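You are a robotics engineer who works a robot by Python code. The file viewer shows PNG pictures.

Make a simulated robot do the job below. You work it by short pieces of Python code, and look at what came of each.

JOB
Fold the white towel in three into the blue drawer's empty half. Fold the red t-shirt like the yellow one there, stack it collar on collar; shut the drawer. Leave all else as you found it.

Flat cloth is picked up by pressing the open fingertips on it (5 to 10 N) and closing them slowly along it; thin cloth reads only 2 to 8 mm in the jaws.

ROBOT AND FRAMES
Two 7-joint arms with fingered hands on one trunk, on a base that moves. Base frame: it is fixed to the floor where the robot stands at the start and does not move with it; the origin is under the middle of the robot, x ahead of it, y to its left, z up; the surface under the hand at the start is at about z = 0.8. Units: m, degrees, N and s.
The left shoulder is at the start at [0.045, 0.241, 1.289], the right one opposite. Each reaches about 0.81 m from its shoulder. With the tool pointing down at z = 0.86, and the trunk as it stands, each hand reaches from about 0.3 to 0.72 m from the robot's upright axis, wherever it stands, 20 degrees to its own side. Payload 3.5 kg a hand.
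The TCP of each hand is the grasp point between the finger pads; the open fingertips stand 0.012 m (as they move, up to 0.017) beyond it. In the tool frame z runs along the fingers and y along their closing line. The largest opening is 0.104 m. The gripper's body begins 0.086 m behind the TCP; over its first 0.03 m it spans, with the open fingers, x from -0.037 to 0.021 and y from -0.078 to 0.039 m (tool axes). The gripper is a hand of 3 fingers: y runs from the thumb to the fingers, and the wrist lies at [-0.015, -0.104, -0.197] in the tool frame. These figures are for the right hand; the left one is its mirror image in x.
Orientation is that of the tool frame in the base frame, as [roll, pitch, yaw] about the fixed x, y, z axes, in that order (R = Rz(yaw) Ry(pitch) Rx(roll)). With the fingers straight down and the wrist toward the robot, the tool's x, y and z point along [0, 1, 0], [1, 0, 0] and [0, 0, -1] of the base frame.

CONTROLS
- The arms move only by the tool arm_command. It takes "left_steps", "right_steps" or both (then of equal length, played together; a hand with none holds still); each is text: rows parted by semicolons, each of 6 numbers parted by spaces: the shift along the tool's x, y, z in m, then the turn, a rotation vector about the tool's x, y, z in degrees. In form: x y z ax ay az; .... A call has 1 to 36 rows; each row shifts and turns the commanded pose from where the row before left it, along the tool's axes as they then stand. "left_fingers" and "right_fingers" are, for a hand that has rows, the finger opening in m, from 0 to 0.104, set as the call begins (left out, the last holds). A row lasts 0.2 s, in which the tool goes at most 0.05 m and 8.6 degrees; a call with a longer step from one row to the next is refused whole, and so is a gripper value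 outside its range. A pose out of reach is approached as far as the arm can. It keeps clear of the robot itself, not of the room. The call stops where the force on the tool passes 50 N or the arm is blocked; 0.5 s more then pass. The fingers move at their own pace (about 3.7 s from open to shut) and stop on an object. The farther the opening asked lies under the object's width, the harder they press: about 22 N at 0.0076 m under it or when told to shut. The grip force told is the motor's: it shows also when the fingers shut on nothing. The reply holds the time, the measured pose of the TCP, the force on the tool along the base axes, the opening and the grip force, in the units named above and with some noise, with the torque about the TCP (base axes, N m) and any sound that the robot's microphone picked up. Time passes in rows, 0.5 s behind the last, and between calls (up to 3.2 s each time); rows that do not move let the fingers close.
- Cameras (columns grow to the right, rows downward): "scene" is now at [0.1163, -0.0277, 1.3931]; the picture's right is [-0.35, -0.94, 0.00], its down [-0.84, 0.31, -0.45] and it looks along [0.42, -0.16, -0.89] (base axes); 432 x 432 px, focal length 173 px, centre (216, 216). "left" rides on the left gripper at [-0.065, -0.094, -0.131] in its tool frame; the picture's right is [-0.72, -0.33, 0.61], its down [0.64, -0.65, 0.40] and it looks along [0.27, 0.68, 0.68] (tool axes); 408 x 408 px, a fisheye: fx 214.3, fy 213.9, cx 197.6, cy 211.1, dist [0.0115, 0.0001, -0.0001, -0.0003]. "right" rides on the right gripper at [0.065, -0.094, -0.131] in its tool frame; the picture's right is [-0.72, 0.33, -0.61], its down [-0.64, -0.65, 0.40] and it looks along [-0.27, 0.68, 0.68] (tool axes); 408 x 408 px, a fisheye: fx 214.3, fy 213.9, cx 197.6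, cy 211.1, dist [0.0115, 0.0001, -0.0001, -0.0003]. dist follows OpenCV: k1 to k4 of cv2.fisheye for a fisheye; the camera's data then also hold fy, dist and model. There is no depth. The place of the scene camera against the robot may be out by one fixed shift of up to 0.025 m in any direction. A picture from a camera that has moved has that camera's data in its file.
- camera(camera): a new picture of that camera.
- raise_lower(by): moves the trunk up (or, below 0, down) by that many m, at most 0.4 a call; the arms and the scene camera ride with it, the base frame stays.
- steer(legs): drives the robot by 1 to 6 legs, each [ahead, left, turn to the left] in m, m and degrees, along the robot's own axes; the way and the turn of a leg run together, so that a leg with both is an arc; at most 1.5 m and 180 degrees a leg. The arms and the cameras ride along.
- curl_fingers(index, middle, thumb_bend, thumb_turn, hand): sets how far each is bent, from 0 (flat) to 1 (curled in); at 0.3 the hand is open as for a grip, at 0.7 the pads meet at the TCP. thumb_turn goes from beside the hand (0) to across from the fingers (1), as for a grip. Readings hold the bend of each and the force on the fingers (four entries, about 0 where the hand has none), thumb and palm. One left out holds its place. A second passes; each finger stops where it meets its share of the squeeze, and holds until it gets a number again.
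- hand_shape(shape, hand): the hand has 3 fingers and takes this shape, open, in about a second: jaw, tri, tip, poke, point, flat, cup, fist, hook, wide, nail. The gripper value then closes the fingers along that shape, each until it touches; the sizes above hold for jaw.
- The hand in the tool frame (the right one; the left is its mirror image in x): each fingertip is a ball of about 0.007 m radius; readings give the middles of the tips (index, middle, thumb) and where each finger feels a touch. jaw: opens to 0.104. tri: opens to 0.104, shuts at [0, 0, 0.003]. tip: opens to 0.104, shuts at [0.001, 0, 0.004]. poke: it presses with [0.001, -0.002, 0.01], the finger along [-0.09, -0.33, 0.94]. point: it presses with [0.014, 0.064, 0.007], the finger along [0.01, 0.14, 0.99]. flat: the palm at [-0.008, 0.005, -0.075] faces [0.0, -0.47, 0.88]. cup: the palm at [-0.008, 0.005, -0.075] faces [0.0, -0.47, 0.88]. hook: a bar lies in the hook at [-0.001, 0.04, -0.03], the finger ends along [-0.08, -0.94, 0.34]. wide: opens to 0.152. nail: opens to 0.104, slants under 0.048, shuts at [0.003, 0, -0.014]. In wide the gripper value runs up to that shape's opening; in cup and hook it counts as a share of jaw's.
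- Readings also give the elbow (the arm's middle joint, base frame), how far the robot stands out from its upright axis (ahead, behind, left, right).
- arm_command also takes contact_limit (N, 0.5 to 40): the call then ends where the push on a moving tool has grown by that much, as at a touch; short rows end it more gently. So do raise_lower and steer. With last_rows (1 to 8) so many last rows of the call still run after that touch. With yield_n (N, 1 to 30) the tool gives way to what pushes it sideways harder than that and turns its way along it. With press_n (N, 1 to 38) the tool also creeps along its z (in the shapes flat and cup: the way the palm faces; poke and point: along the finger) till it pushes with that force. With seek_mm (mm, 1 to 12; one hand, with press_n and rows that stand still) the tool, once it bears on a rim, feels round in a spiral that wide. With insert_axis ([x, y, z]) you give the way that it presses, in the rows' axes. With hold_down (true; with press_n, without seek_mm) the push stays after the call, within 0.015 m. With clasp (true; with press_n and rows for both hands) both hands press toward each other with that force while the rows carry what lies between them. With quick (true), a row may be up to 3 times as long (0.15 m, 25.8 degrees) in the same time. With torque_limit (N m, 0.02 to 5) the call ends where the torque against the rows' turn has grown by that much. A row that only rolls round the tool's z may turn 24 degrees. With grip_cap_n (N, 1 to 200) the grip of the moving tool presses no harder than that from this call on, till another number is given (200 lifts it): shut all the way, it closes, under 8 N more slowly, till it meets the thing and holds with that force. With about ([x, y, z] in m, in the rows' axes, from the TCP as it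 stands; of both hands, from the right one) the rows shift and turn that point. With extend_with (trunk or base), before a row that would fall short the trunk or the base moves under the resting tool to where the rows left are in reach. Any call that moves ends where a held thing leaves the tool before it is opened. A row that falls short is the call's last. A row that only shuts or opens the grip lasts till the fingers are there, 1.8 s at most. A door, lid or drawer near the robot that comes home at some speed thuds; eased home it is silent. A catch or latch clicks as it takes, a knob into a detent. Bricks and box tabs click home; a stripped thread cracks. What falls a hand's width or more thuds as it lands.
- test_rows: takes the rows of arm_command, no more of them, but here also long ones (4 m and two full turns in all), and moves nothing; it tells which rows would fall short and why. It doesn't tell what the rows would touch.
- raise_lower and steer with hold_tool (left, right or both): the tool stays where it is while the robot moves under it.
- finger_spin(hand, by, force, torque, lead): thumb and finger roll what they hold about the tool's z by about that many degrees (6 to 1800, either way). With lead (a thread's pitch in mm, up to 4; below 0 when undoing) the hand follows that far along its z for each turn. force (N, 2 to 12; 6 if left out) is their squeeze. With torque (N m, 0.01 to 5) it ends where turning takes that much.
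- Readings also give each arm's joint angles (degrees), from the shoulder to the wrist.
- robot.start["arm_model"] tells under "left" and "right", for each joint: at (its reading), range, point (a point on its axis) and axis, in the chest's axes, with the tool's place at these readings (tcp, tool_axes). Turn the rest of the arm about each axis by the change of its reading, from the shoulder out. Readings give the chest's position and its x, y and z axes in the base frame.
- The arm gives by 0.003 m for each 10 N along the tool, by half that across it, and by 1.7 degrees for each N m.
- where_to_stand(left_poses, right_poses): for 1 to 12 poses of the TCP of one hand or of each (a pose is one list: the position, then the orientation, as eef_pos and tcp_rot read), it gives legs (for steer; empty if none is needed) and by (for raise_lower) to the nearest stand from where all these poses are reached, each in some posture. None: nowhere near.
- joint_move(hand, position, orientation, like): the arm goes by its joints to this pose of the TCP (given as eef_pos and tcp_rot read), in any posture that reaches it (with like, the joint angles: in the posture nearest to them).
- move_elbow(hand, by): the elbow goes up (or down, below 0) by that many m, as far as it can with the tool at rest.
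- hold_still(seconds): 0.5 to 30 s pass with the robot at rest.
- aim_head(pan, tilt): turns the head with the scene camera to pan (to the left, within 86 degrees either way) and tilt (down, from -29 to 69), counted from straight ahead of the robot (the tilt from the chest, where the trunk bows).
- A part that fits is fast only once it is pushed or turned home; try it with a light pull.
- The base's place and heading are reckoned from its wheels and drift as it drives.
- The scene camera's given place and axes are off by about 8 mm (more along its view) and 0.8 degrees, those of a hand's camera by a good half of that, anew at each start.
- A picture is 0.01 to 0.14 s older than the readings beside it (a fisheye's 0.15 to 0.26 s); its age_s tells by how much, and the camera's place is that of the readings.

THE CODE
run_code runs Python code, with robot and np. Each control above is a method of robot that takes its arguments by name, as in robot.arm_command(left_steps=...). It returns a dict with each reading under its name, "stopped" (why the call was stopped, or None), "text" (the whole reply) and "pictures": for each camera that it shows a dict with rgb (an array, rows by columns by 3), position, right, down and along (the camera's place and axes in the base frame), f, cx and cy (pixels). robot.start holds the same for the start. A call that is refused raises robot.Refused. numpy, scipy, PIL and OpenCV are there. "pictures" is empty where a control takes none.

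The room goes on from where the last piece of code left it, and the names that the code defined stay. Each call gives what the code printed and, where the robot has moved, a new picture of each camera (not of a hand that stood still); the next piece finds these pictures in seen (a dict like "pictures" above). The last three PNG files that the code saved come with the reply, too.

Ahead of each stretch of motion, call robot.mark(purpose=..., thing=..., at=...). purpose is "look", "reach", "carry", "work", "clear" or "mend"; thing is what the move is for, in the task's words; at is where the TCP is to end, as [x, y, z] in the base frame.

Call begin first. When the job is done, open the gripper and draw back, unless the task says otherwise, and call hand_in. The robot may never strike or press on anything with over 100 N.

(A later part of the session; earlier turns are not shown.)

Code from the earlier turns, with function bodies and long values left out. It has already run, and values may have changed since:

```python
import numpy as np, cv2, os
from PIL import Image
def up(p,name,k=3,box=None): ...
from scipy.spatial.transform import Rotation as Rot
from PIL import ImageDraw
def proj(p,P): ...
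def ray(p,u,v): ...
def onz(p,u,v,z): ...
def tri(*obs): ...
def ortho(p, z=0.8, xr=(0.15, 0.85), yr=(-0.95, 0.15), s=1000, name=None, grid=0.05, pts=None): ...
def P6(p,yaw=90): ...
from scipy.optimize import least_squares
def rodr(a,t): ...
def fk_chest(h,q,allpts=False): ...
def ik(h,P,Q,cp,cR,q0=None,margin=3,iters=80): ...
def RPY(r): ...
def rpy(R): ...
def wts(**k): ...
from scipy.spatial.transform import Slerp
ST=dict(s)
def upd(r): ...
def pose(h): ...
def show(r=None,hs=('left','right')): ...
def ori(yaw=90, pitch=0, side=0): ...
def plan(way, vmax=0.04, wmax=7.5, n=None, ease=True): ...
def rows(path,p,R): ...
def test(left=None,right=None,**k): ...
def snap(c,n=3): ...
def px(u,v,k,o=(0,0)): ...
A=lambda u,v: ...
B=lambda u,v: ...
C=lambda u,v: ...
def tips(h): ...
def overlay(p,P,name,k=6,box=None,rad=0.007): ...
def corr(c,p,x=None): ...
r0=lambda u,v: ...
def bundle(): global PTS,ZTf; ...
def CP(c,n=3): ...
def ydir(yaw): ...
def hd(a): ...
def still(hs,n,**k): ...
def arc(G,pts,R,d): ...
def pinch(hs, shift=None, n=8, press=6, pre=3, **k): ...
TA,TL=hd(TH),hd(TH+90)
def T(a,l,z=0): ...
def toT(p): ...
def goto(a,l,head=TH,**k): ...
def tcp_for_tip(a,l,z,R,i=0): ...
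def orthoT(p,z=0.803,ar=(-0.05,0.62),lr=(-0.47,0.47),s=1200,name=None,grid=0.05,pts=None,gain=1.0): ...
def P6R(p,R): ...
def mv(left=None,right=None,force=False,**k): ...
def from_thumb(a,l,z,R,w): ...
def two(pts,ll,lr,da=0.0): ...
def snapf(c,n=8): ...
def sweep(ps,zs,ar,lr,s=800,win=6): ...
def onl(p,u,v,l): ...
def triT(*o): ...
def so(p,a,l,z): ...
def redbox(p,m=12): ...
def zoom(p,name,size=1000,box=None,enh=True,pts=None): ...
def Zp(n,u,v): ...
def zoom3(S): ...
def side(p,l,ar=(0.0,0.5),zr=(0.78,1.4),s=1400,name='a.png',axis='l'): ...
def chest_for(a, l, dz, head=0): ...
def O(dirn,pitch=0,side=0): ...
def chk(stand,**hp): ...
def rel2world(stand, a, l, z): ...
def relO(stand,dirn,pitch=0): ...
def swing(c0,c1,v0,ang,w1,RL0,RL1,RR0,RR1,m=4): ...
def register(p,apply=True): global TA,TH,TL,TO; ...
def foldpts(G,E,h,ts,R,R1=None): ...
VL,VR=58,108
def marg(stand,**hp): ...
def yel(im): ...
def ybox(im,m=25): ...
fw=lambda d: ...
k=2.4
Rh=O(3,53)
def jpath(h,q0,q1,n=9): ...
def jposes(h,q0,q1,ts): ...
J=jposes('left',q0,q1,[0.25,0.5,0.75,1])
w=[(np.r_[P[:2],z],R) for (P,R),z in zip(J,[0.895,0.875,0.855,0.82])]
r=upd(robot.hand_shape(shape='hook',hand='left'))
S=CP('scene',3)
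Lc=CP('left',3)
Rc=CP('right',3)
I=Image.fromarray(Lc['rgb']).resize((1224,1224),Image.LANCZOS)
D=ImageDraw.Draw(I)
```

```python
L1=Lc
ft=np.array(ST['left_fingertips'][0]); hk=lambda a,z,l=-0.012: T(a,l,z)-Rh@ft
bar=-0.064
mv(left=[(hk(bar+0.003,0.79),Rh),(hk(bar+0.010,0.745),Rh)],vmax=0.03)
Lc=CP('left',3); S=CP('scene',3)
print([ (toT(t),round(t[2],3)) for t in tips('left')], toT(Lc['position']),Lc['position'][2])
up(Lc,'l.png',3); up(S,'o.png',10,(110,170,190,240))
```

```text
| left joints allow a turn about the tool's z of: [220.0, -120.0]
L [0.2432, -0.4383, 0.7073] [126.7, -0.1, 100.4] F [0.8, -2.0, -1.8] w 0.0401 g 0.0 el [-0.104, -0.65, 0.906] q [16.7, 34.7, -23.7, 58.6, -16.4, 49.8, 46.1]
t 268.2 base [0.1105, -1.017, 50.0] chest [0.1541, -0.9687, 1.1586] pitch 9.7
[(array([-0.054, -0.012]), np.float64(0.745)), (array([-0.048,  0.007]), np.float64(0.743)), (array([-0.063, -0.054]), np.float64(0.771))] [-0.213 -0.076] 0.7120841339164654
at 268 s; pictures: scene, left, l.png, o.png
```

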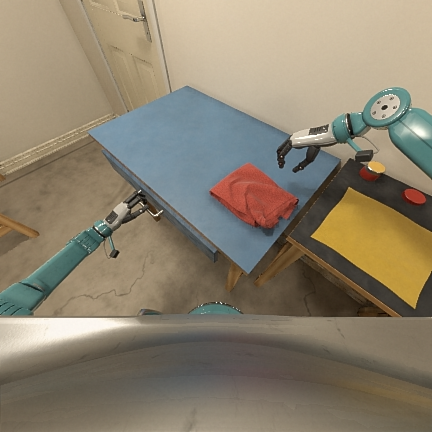

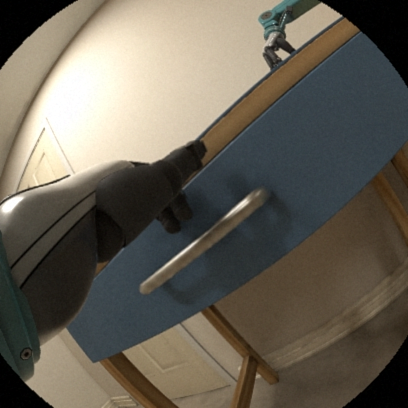

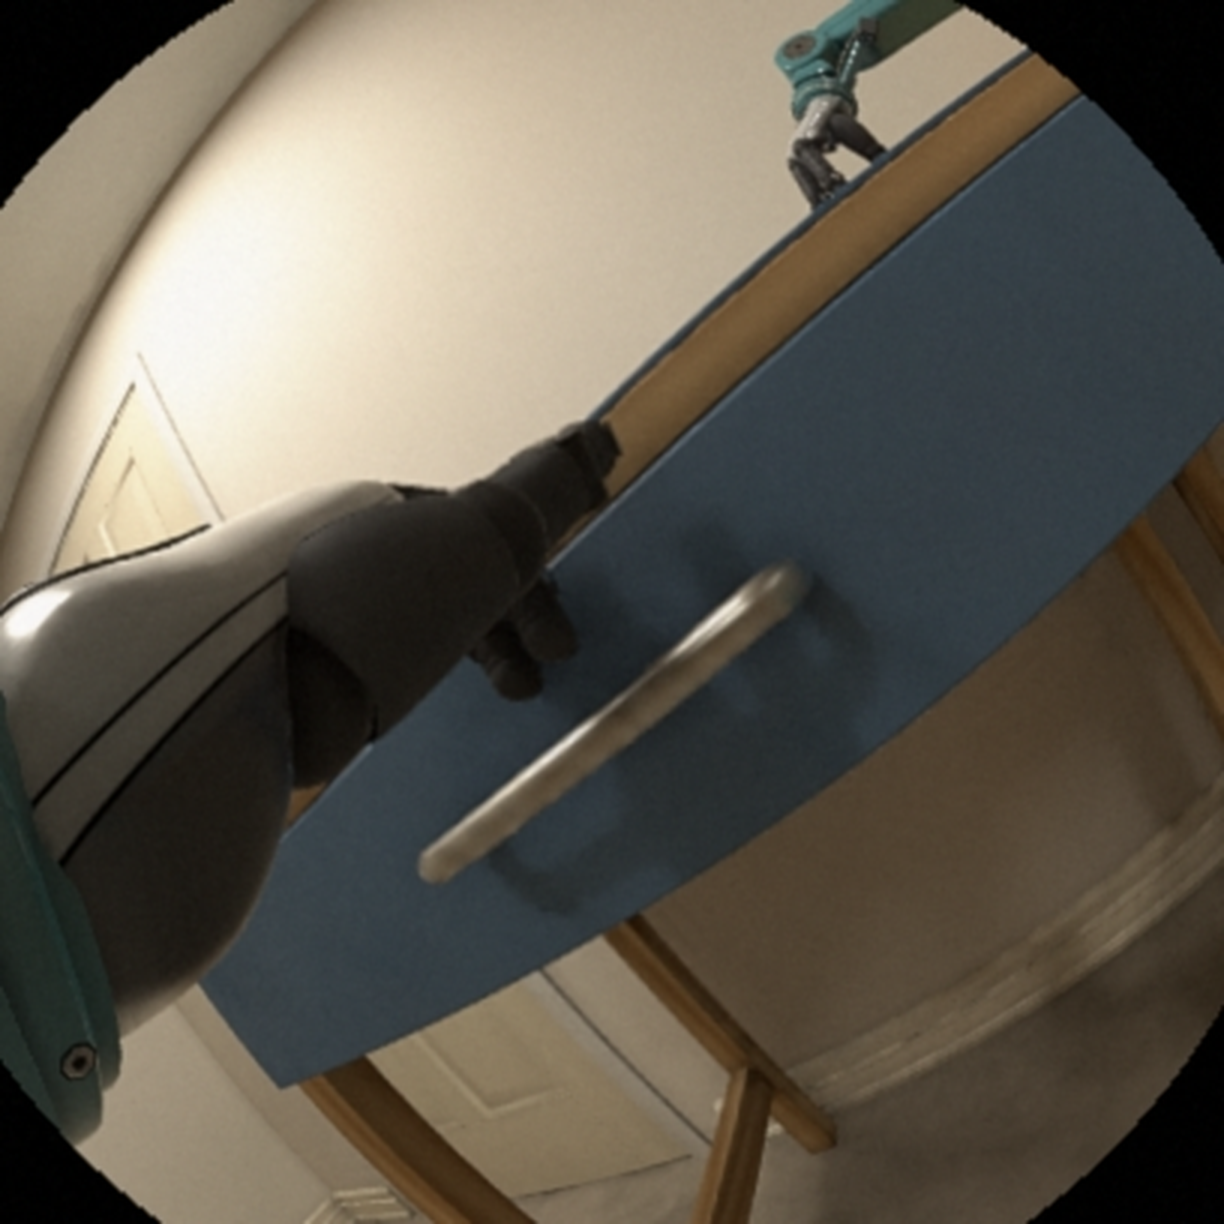

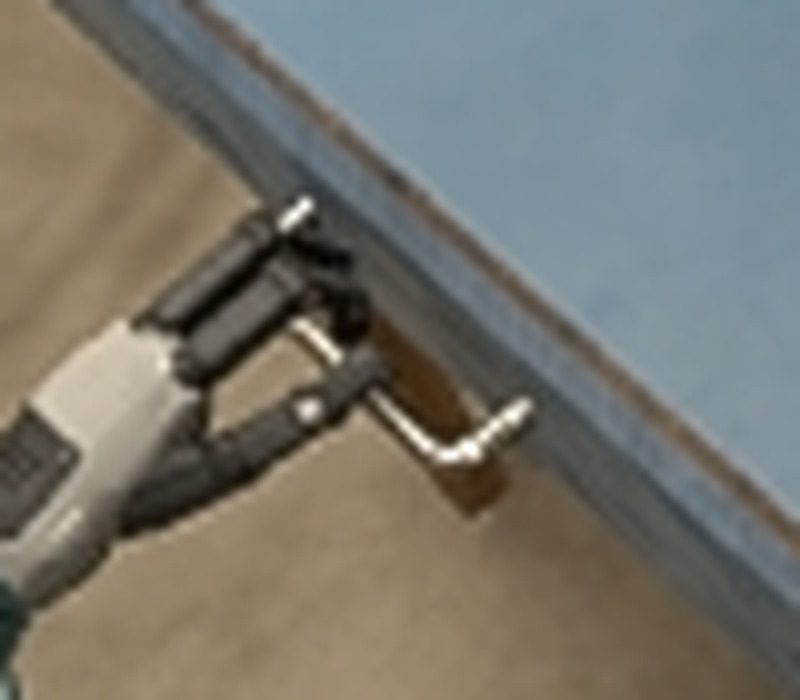

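```python
obs=[(L1,u/2.4,v/2.4) for u,v in[(530,861),(640,809),(740,751)]]+[(Lc,u/3,v/3) for u,v in[(470,840),(600,738),(720,641)]]
def res(x):
    o=[]
    for p,u,v in obs:
        d=ray(p,u-0.3,v-0.3); n=np.cross(d,TL); n/=np.linalg.norm(n); o.append(n@(T(x[0],0,x[1])-p['position']))
    return o
f=least_squares(res,[-0.06,0.72]); print(f.x,np.round(f.fun,4))
print('face corner',triT((L1,312/2.4,953/2.4),(Lc,283/3,1087/3)))
print('tip px',proj(Lc,tips('left'))*3)
```

```text
[-0.05983577  0.71386735] [ 0.0006 -0.0002 -0.0005 -0.0003 -0.0001  0.0004]
face corner (array([-0.021,  0.341]), np.float64(0.659), [[0.2, -0.2], [-0.2, 0.2]])
tip px [[546.71033689 631.88714081]
 [515.28809661 676.37874067]
 [582.49233862 447.8344515 ]]
at 268 s; pictures: none, as the robot has not moved
```

```python
bar=-0.060
ft=np.array(ST['left_fingertips'][0]); print(ft)
r=mv(left=[(hk(bar+0.0125,0.733),Rh),(hk(bar+0.0125,0.715),Rh),(hk(bar+0.009,0.703),Rh)],vmax=0.006,contact_limit=8)
print([ (toT(t),round(t[2],3)) for t in tips('left')]); print({k_:ST[k_] for k_ in ST if k_.startswith('left') and ('touch' in k_ or 'force' in k_)})
Lc=CP('left',2); up(Lc,'l.png',2.4)
p=pose('left')[0]; test(left=[(p-0.278*TA,Rh)],vmax=0.013)
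```

```text
[-0.0083  0.0348 -0.0164]
  | left joints allow a turn about the tool's z of: [20.0, -110.0]
L [0.2461, -0.4378, 0.6652] [127.4, 0.1, 100.1] F [2.7, -1.5, -0.6] w 0.0399 g 0.0 el [-0.057, -0.642, 0.899] q [24.4, 28.1, -25.9, 38.5, -18.0, 60.2, 41.8]
t 270.7 base [0.1105, -1.017, 50.0] chest [0.1542, -0.9686, 1.1585] pitch 9.7
[(array([-0.052, -0.011]), np.float64(0.701)), (array([-0.045,  0.007]), np.float64(0.701)), (array([-0.059, -0.054]), np.float64(0.729))]
{'left_force': [2.7, -1.5, -0.6], 'left_finger_force': 0.0, 'left_finger forces': [2.4, 0.1, 0.1, 0.0, 0.0, 0.0], 'left_mean force': [-0.06, 0.29, 7.21], 'left_touch': [[-0.0081, 0.0409, -0.0251], None, None]}
23 rows: left hand would fall short: row 20, 21, 22 (row 20: the arm is stretched; short by 0.006 m and 0.0 degrees; the last pose is in reach with the trunk moved by -0.1 m; with extend_with the robot looks for a place from which the rows are in reach)
left fingertips at the last pose, as now bent (base frame): [[-0.023, -0.479, 0.701], [-0.019, -0.46, 0.7], [-0.026, -0.521, 0.728]]
at 271 s; pictures: scene, left, l.png
```

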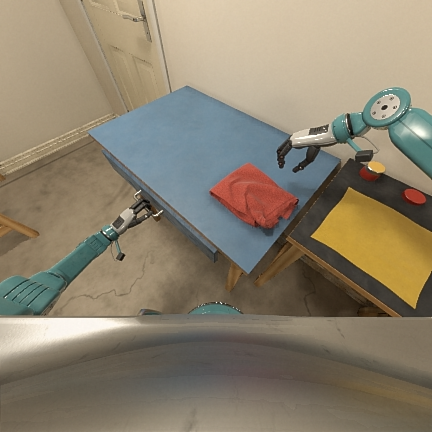

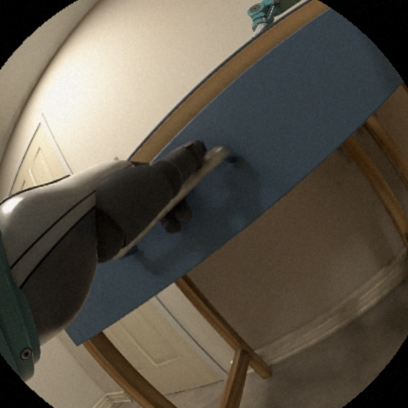

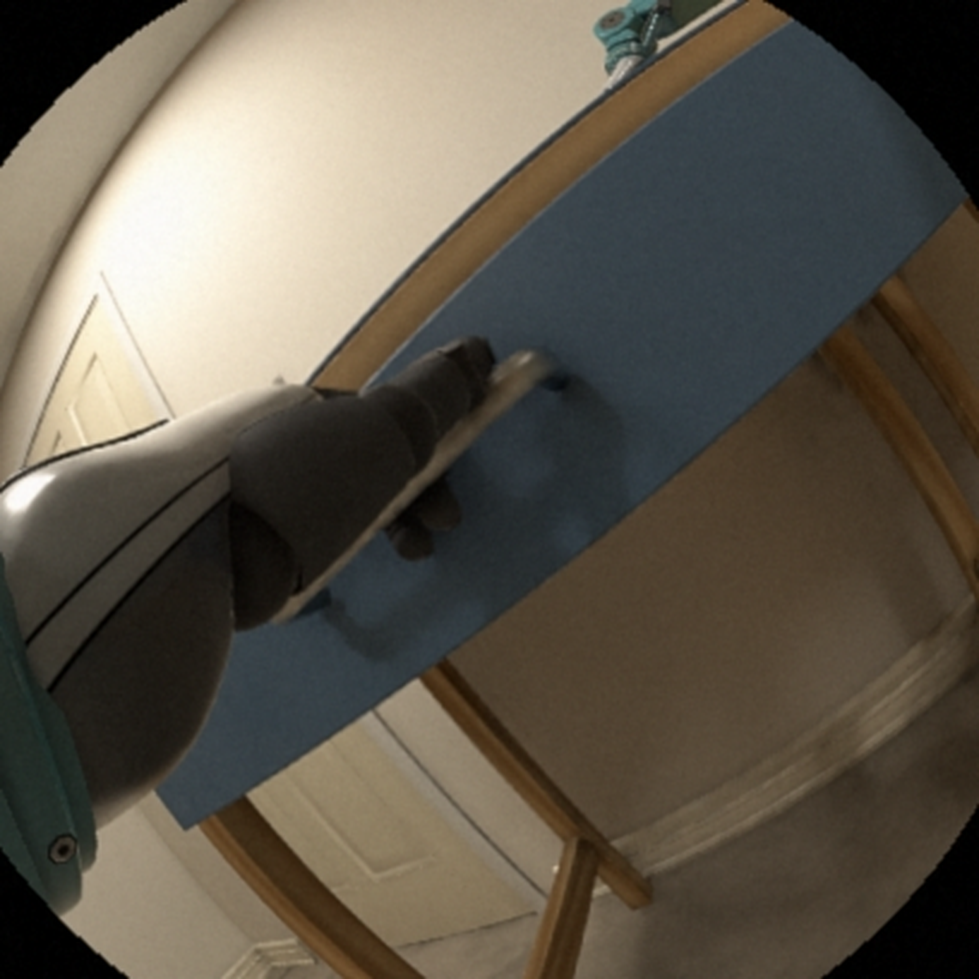

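```python
tip0=tips('left')[0]
def hp(d,dirn,pitch=53,dl=0):
    R=O(dirn,pitch); return (tip0-d*TA+dl*TL-R@ft,R)
for dirn,pitch in ((10,53),(14,53),(12,50),(18,53)):
    print(dirn,pitch,end=' '); test(left=[hp(0.10,3),hp(0.292,dirn,pitch)],vmax=0.013)
```

```text
10 53 25 rows: left hand would fall short: row 25 (row 25: the arm is stretched; short by 0.006 m and 0.0 degrees; the last pose is in reach with the trunk moved by -0.1 m; with extend_with the robot looks for a place from which the rows are in reach)
left fingertips at the last pose, as now bent (base frame): [[-0.038, -0.481, 0.699], [-0.036, -0.462, 0.698], [-0.036, -0.523, 0.727]]
14 53 25 rows: every row is in reach
left fingertips at the last pose, as now bent (base frame): [[-0.039, -0.481, 0.699], [-0.038, -0.461, 0.698], [-0.034, -0.523, 0.727]]
12 50 25 rows: every row is in reach
left fingertips at the last pose, as now bent (base frame): [[-0.039, -0.481, 0.699], [-0.037, -0.462, 0.698], [-0.034, -0.523, 0.727]]
18 53 25 rows: every row is in reach
left fingertips at the last pose, as now bent (base frame): [[-0.038, -0.481, 0.699], [-0.039, -0.462, 0.698], [-0.031, -0.523, 0.727]]
at 271 s; pictures: scene
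```

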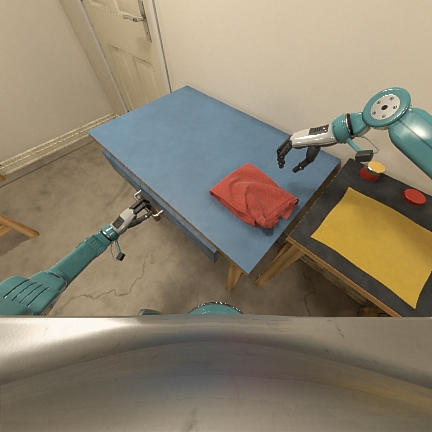

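```python
tip0[2]=0.702
robot.mark(purpose='work',thing='blue drawer',at=[float(x) for x in hp(0.29,16,52)[0]])
r=mv(left=[hp(0.10,4),hp(0.268,15,52)],vmax=0.014)
if not r['stopped']: r=mv(left=[hp(0.29,16,52)],vmax=0.005,contact_limit=12)
S=CP('scene',3); Lc=CP('left',2)
print([ (toT(t),round(t[2],3)) for t in tips('left')])
up(S,'o.png',2.5); up(Lc,'l.png',2)
```

```text
| left joints allow a turn about the tool's z of: [210.0, -270.0]
L [-0.0202, -0.4727, 0.6656] [128.0, 0.3, 111.4] F [9.2, -1.8, 5.4] w 0.0399 g 0.2 el [-0.194, -0.7, 0.93] q [-7.1, 42.1, -9.6, 41.4, -2.9, 78.4, 36.7]
t 275.4 base [0.1105, -1.017, 50.0] chest [0.155, -0.969, 1.1585] pitch 9.7
  | left joints allow a turn about the tool's z of: [170.0, -280.0]
L [-0.0452, -0.476, 0.6654] [128.1, 0.6, 112.8] F [8.9, -1.7, 10.9] w 0.0401 g 0.1 el [-0.195, -0.7, 0.93] q [-7.3, 42.2, -9.0, 36.7, -2.2, 82.4, 36.9]
t 277.4 base [0.1105, -1.017, 50.0] chest [0.155, -0.9693, 1.1586] pitch 9.7
[(array([-0.343, -0.01 ]), np.float64(0.702)), (array([-0.341,  0.009]), np.float64(0.701)), (array([-0.342, -0.053]), np.float64(0.731))]
at 277 s; pictures: scene, left, o.png, l.png
```

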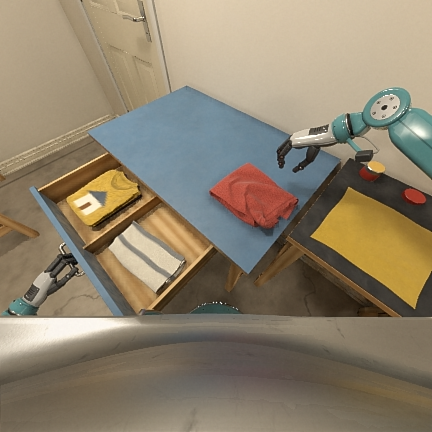

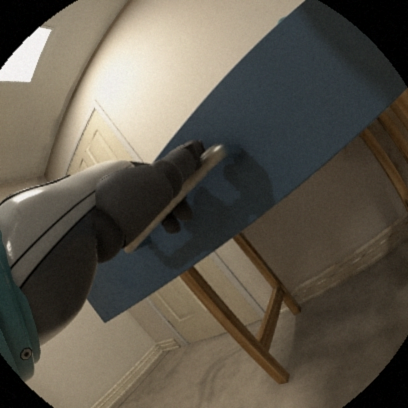

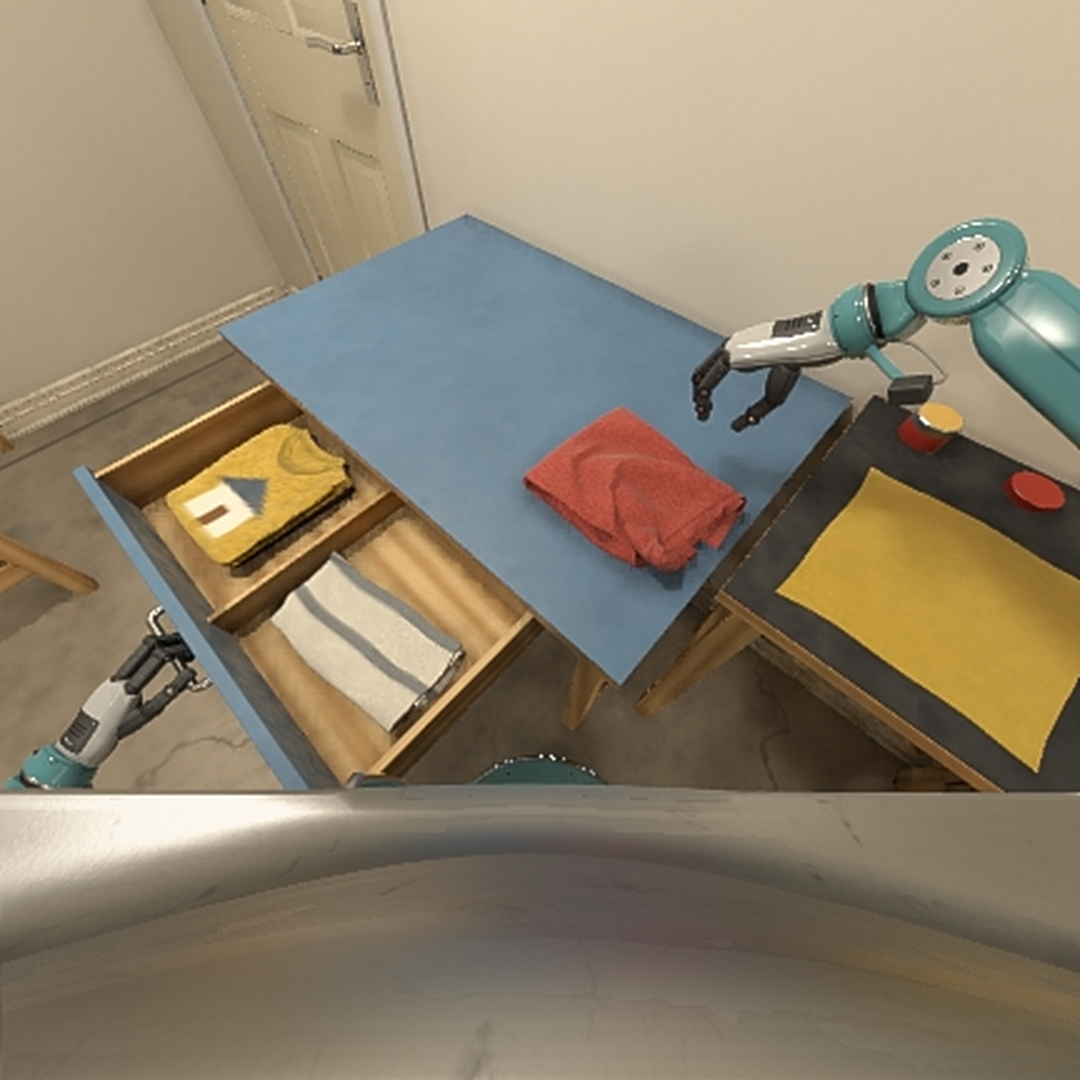

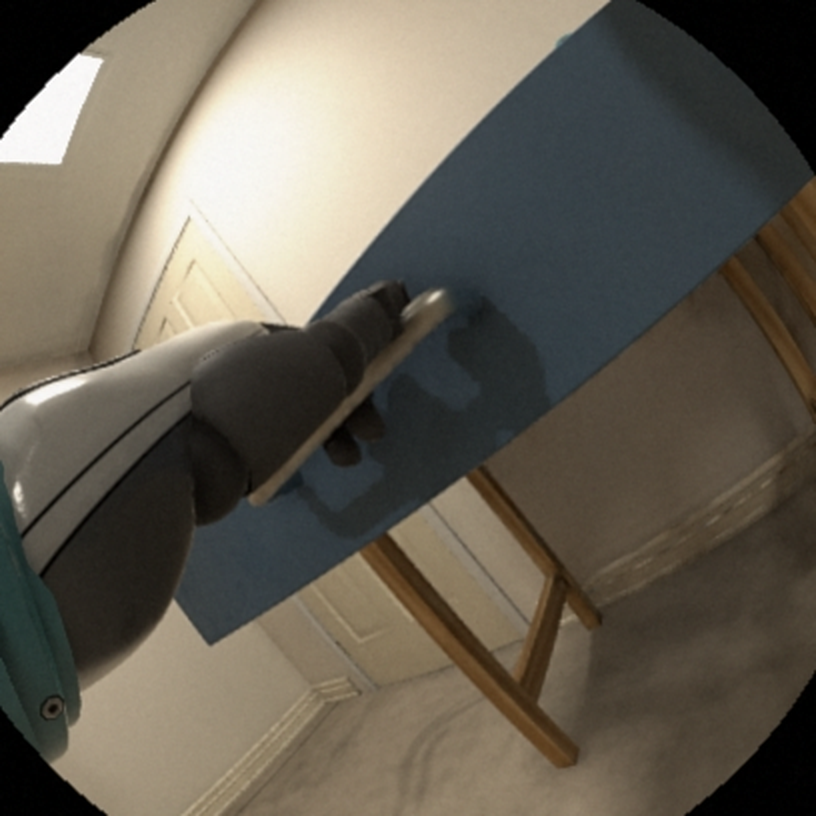

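```python
cp=np.array(ST['chest position']); cR=np.array(ST['chest axes']).T
p,R=pose('left')
un=[(p+0.005*TA+[0,0,0.012],R),(p+0.005*TA+[0,0,0.04],R),(p-0.006*TA+[0,0,0.12],R),(p+0.01*TA-0.01*TL+[0,0,0.175],O(18,50))]
qa,e=ik('left',*un[-1],cp,cR,ST['left_joint angles']); print(qa.round(),e)
Pb=T(0.145,-0.21,0.885)
qb,e=ik('left',Pb,O(VL,-2),cp,cR,[55,-8,-50,85,0,-100,65]); print(qb.round(),e)
jpath('left',qa,qb,5)
J=jposes('left',qa,qb,[0.25,0.5,0.75,1])
w=[(np.r_[P[:2],z],R_) for (P,R_),z in zip(J,[0.87,0.885,0.89,0.885])]
test(left=un+w+[(T(0.145,-0.21,0.82),O(VL,-6))])
orthoT(S,0.716,(-0.36,0.08),(-0.36,0.36),1400,'o.png')
```

```text
[-63.  53.  30.  99.  16.  51.  36.] 1.154216682383972e-05
[  56.   -6.  -50.   90.    0. -109.   63.] 1.1725187795419923e-05
0.00 tcp [-0.343 -0.015] 0.84 cam [-0.475 -0.127] 0.85 wr [-0.555 -0.068] 0.89 el [-0.646 -0.249] 1.08
0.25 tcp [-0.29   0.007] 0.696 cam [-0.357 -0.133] 0.77 wr [-0.453 -0.102] 0.8 el [-0.595 -0.281] 0.97
0.50 tcp [-0.109 -0.047] 0.631 cam [-0.151 -0.15 ] 0.76 wr [-0.248 -0.12 ] 0.79 el [-0.469 -0.267] 0.88
0.75 tcp [ 0.076 -0.135] 0.714 cam [ 0.052 -0.21 ] 0.87 wr [-0.035 -0.166] 0.91 el [-0.306 -0.231] 0.88
1.00 tcp [ 0.145 -0.21 ] 0.885 cam [ 0.153 -0.32 ] 1.02 wr [ 0.08  -0.285] 1.09 el [-0.161 -0.214] 0.96
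25 rows: every row is in reach
left fingertips at the last pose, as now bent (base frame): [[0.495, -0.582, 0.826], [0.479, -0.573, 0.821], [0.54, -0.583, 0.85]]
at 277 s; pictures: scene, o.png
```

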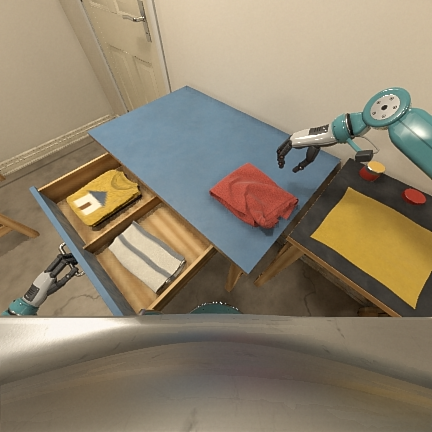

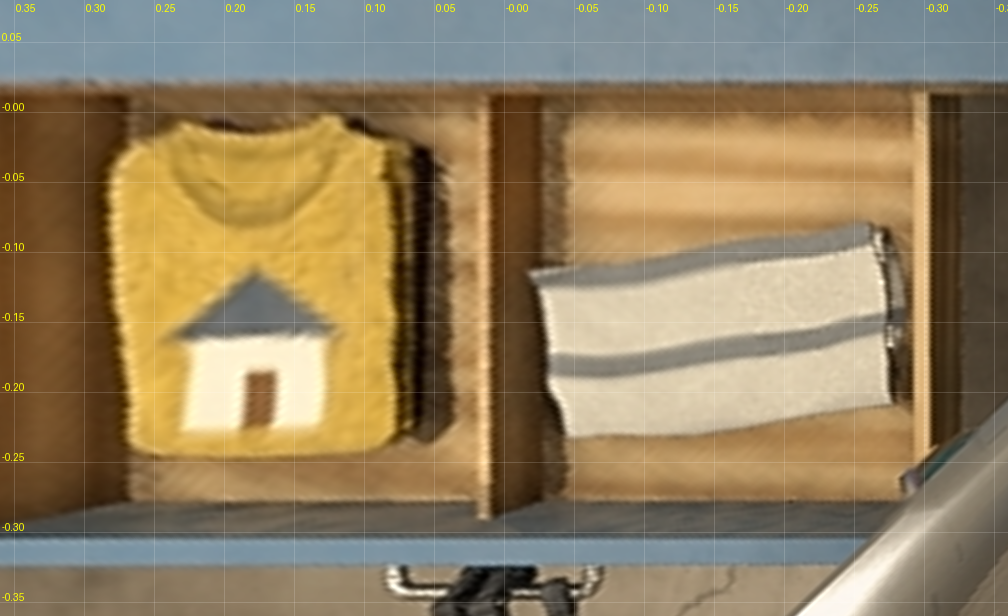

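```python
robot.mark(purpose='clear',thing='blue drawer',at=[float(x) for x in un[1][0]])
mv(left=un[:2],vmax=0.015,quiet=True,ease=False)
robot.mark(purpose='reach',thing='red t-shirt',at=[float(x) for x in T(0.145,-0.21,0.82)])
pr,Rr=pose('right'); tg=T(0.275,-0.225,0.885)
ww=un[2:]+w
wr=[(pr+(tg-pr)*f,Slerp([0,1],Rot.from_matrix([Rr,O(VR,-2)]))(f).as_matrix()) for f in (0.1,0.2,0.4,0.65,0.9,1.0)]
mv(left=ww,right=wr,rf=0.055)
r=upd(robot.hand_shape(shape='jaw',hand='left')); show(r,('left',))
S=CP('scene',3); Lc=CP('left',3); Rc=CP('right',3)
orthoT(Lc,0.812,(0.05,0.38),(-0.40,-0.1),2600,'l.png',grid=0.02)
orthoT(Rc,0.812,(0.05,0.38),(-0.40,-0.1),2600,'r.png',grid=0.02)
```

```text
| left joints allow a turn about the tool's z of: [150.0, -70.0]
  | right joints allow a turn about the tool's z of: [90.0, -30.0]
L [0.4733, -0.618, 0.8846] [-178.4, -0.1, 155.1] F [-0.3, 0.2, 0.3] w 0.0397 g 0.1 el [0.166, -0.602, 1.013] q [69.9, 2.4, -67.9, 90.0, 21.6, -105.6, 80.7]
R [0.6049, -0.6155, 0.8847] [-178.0, 0.0, -155.0] F [-0.2, -0.5, 0.4] w 0.0524 g 0.0 el [0.6, -0.969, 1.054] q [76.1, 24.1, -58.2, 65.7, 80.2, -69.7, -34.0]
t 284.0 base [0.1105, -1.017, 50.0] chest [0.1544, -0.9685, 1.1578] pitch 9.7
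L [0.4734, -0.6181, 0.8845] [-178.4, 0.0, 155.0] F [-0.1, -0.2, 0.4] w 0.0963 g 0.1 el [0.166, -0.602, 1.013] q [69.9, 2.4, -67.8, 90.0, 21.6, -105.5, 80.7]
t 284.9 base [0.1105, -1.017, 50.0] chest [0.1543, -0.9684, 1.1579] pitch 9.7
at 285 s; pictures: scene, right, left, l.png, r.png
```

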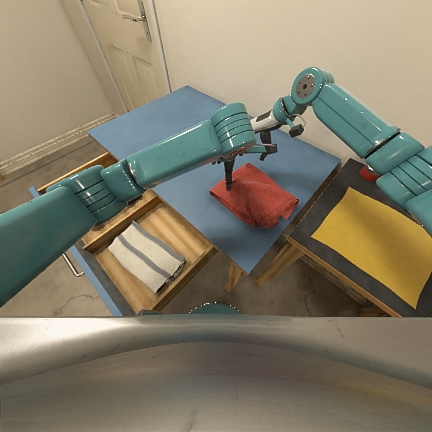

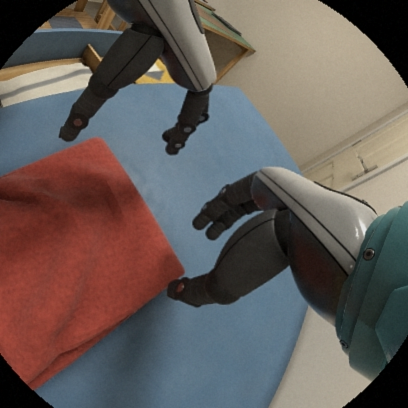

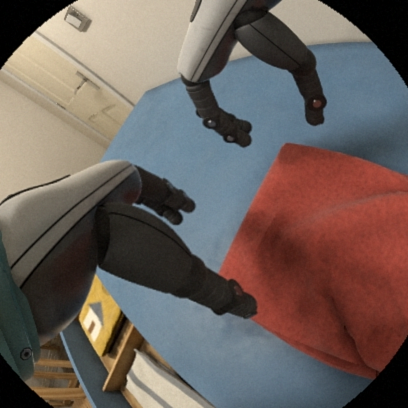

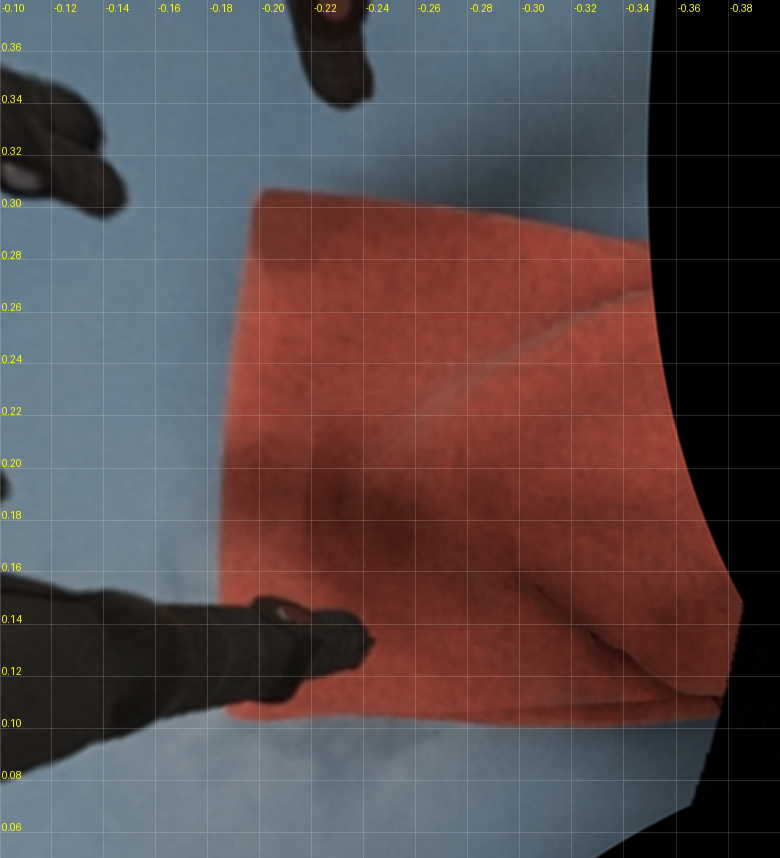

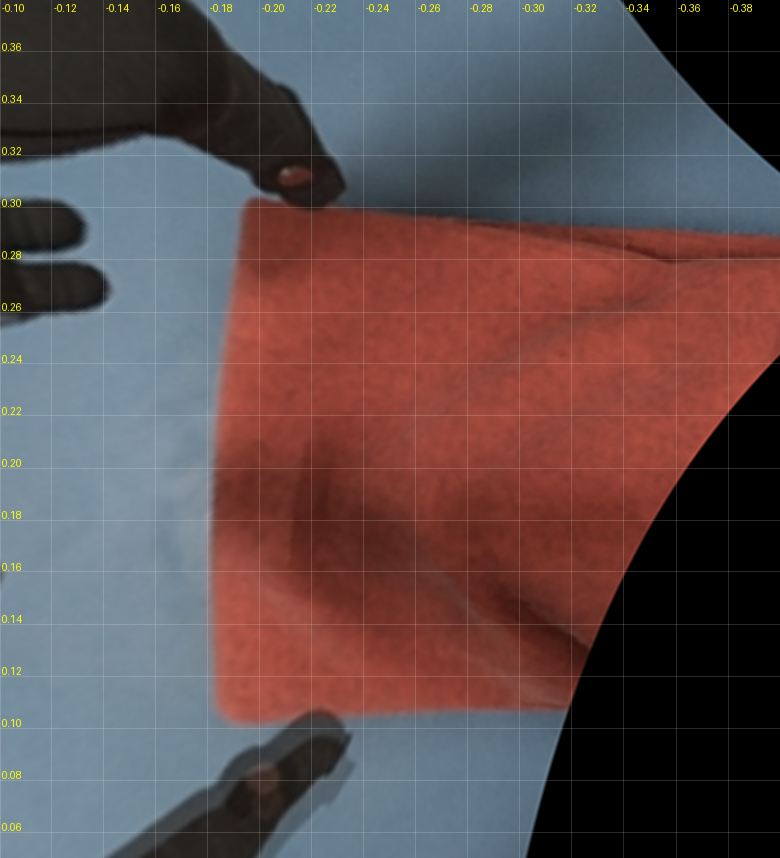

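```python
GL=T(0.149,-0.204,0.822); GR=T(0.266,-0.214,0.822)
mv(left=[(GL+[0,0,0.03]+0.003*TL,O(VL,-3)),(GL,O(VL,-4))],right=[(GR+[0,0,0.03]+0.003*TL,O(VR,-3)),(GR,O(VR,-4))],lf=0.06,rf=0.06,n=8)
print([[toT(t).tolist() for t in tips(h)] for h in('left','right')])
Lc=CP('left',2); Rc=CP('right',2)
up(Lc,'l.png',4,(110,60,400,380)); up(Rc,'r.png',4,(10,60,300,380))
```

```text
| left joints allow a turn about the tool's z of: [130.0, -60.0]
  | right joints allow a turn about the tool's z of: [70.0, -20.0]
L [0.4771, -0.6111, 0.8218] [-175.9, -0.3, 155.1] F [0.4, 0.0, 0.6] w 0.0591 g 0.1 el [0.159, -0.613, 0.991] q [65.1, 2.3, -69.5, 82.3, 19.4, -96.7, 79.8]
R [0.5945, -0.606, 0.8226] [-176.3, 0.1, -154.5] F [-0.3, 0.2, 0.7] w 0.0616 g 0.0 el [0.581, -0.954, 1.031] q [72.1, 19.3, -59.8, 58.2, 77.4, -64.9, -38.4]
t 287.2 base [0.1105, -1.017, 50.0] chest [0.1543, -0.9684, 1.1579] pitch 9.7
[[[0.173, -0.176], [0.159, -0.168], [0.129, -0.236]], [[0.248, -0.181], [0.265, -0.175], [0.278, -0.25]]]
at 287 s; pictures: scene, right, left, l.png, r.png
```

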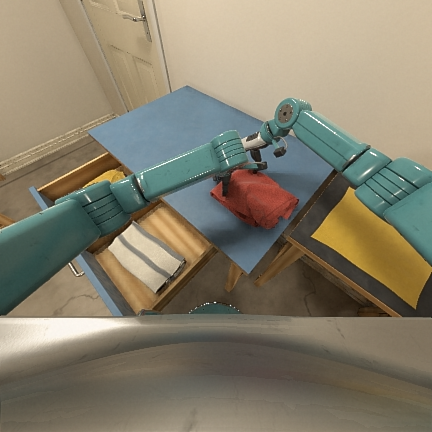

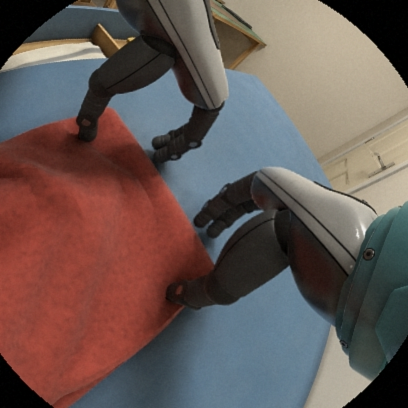

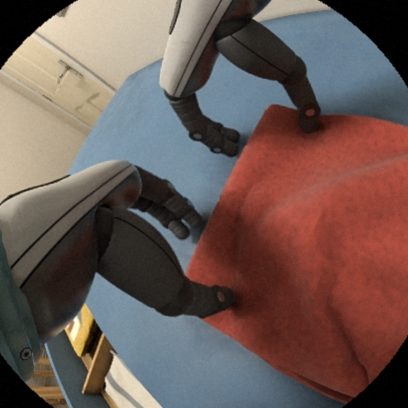

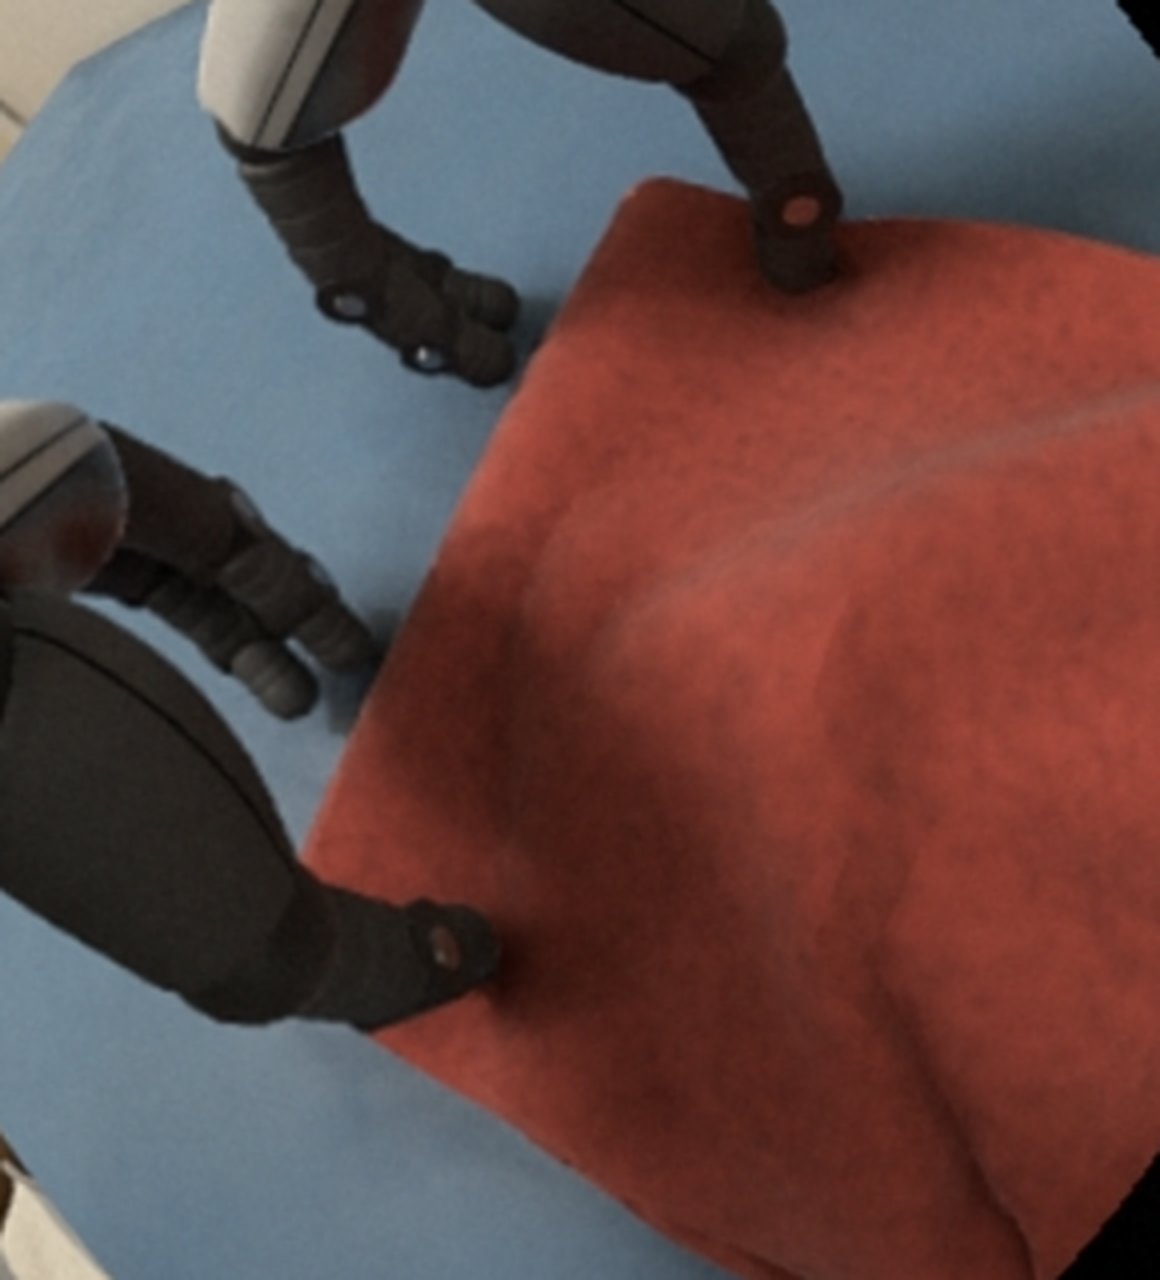

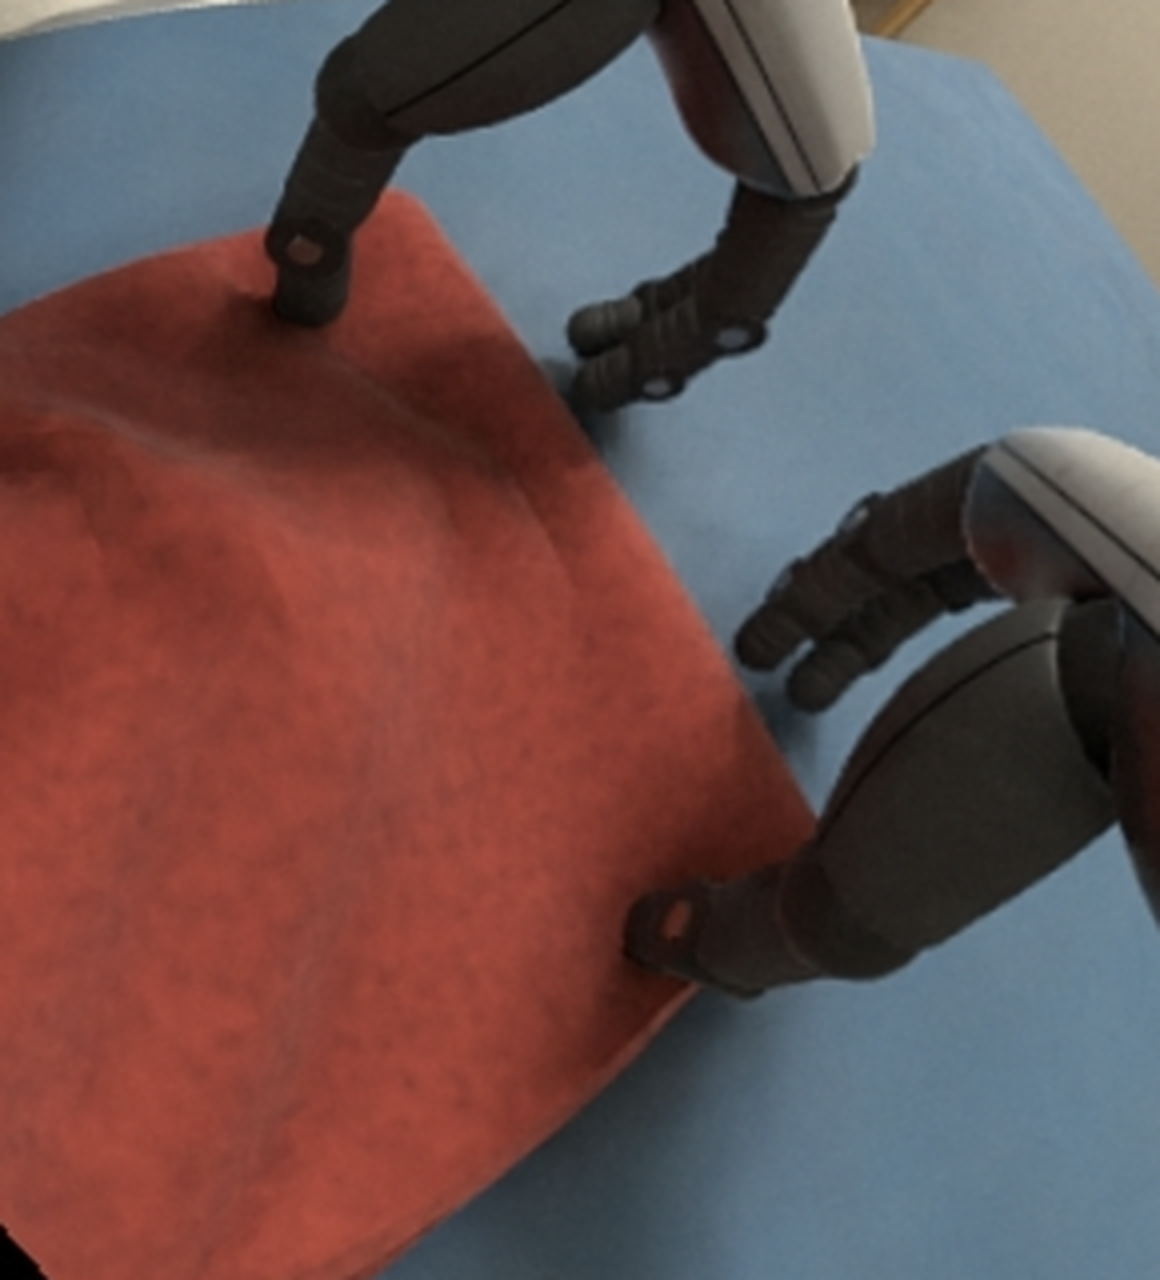

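```python
robot.mark(purpose='work',thing='red t-shirt',at=[float(x) for x in GL])
pinch(('left','right'),shift={'left':-0.021*fw(VL+8),'right':-0.021*fw(VR-6)},n=12,press=8,pre=4)
Lc=CP('left',2); Rc=CP('right',2)
print(toT(pose('left')[0]),toT(pose('right')[0]))
up(Lc,'l.png',4,(110,60,400,380)); up(Rc,'r.png',4,(10,60,300,380))
```

```text
| left joints allow a turn about the tool's z of: [140.0, -60.0]
  | right joints allow a turn about the tool's z of: [80.0, -30.0]
L [0.4717, -0.632, 0.8161] [-175.7, 0.1, 155.1] F [2.1, 0.5, 8.1] w 0.0053 g 22.3 el [0.157, -0.62, 0.982] q [63.1, 1.6, -70.1, 84.9, 17.8, -98.6, 81.8]
R [0.5998, -0.6252, 0.8173] [-176.2, 0.2, -154.5] F [-2.3, 1.0, 8.6] w 0.0 g 22.6 el [0.589, -0.973, 1.025] q [70.1, 22.9, -59.3, 62.9, 77.2, -65.0, -37.8]
t 291.5 base [0.1105, -1.017, 50.0] chest [0.1535, -0.9691, 1.1578] pitch 9.7
[ 0.141 -0.225] [ 0.269 -0.234]
at 292 s; pictures: scene, right, left, l.png, r.png
```

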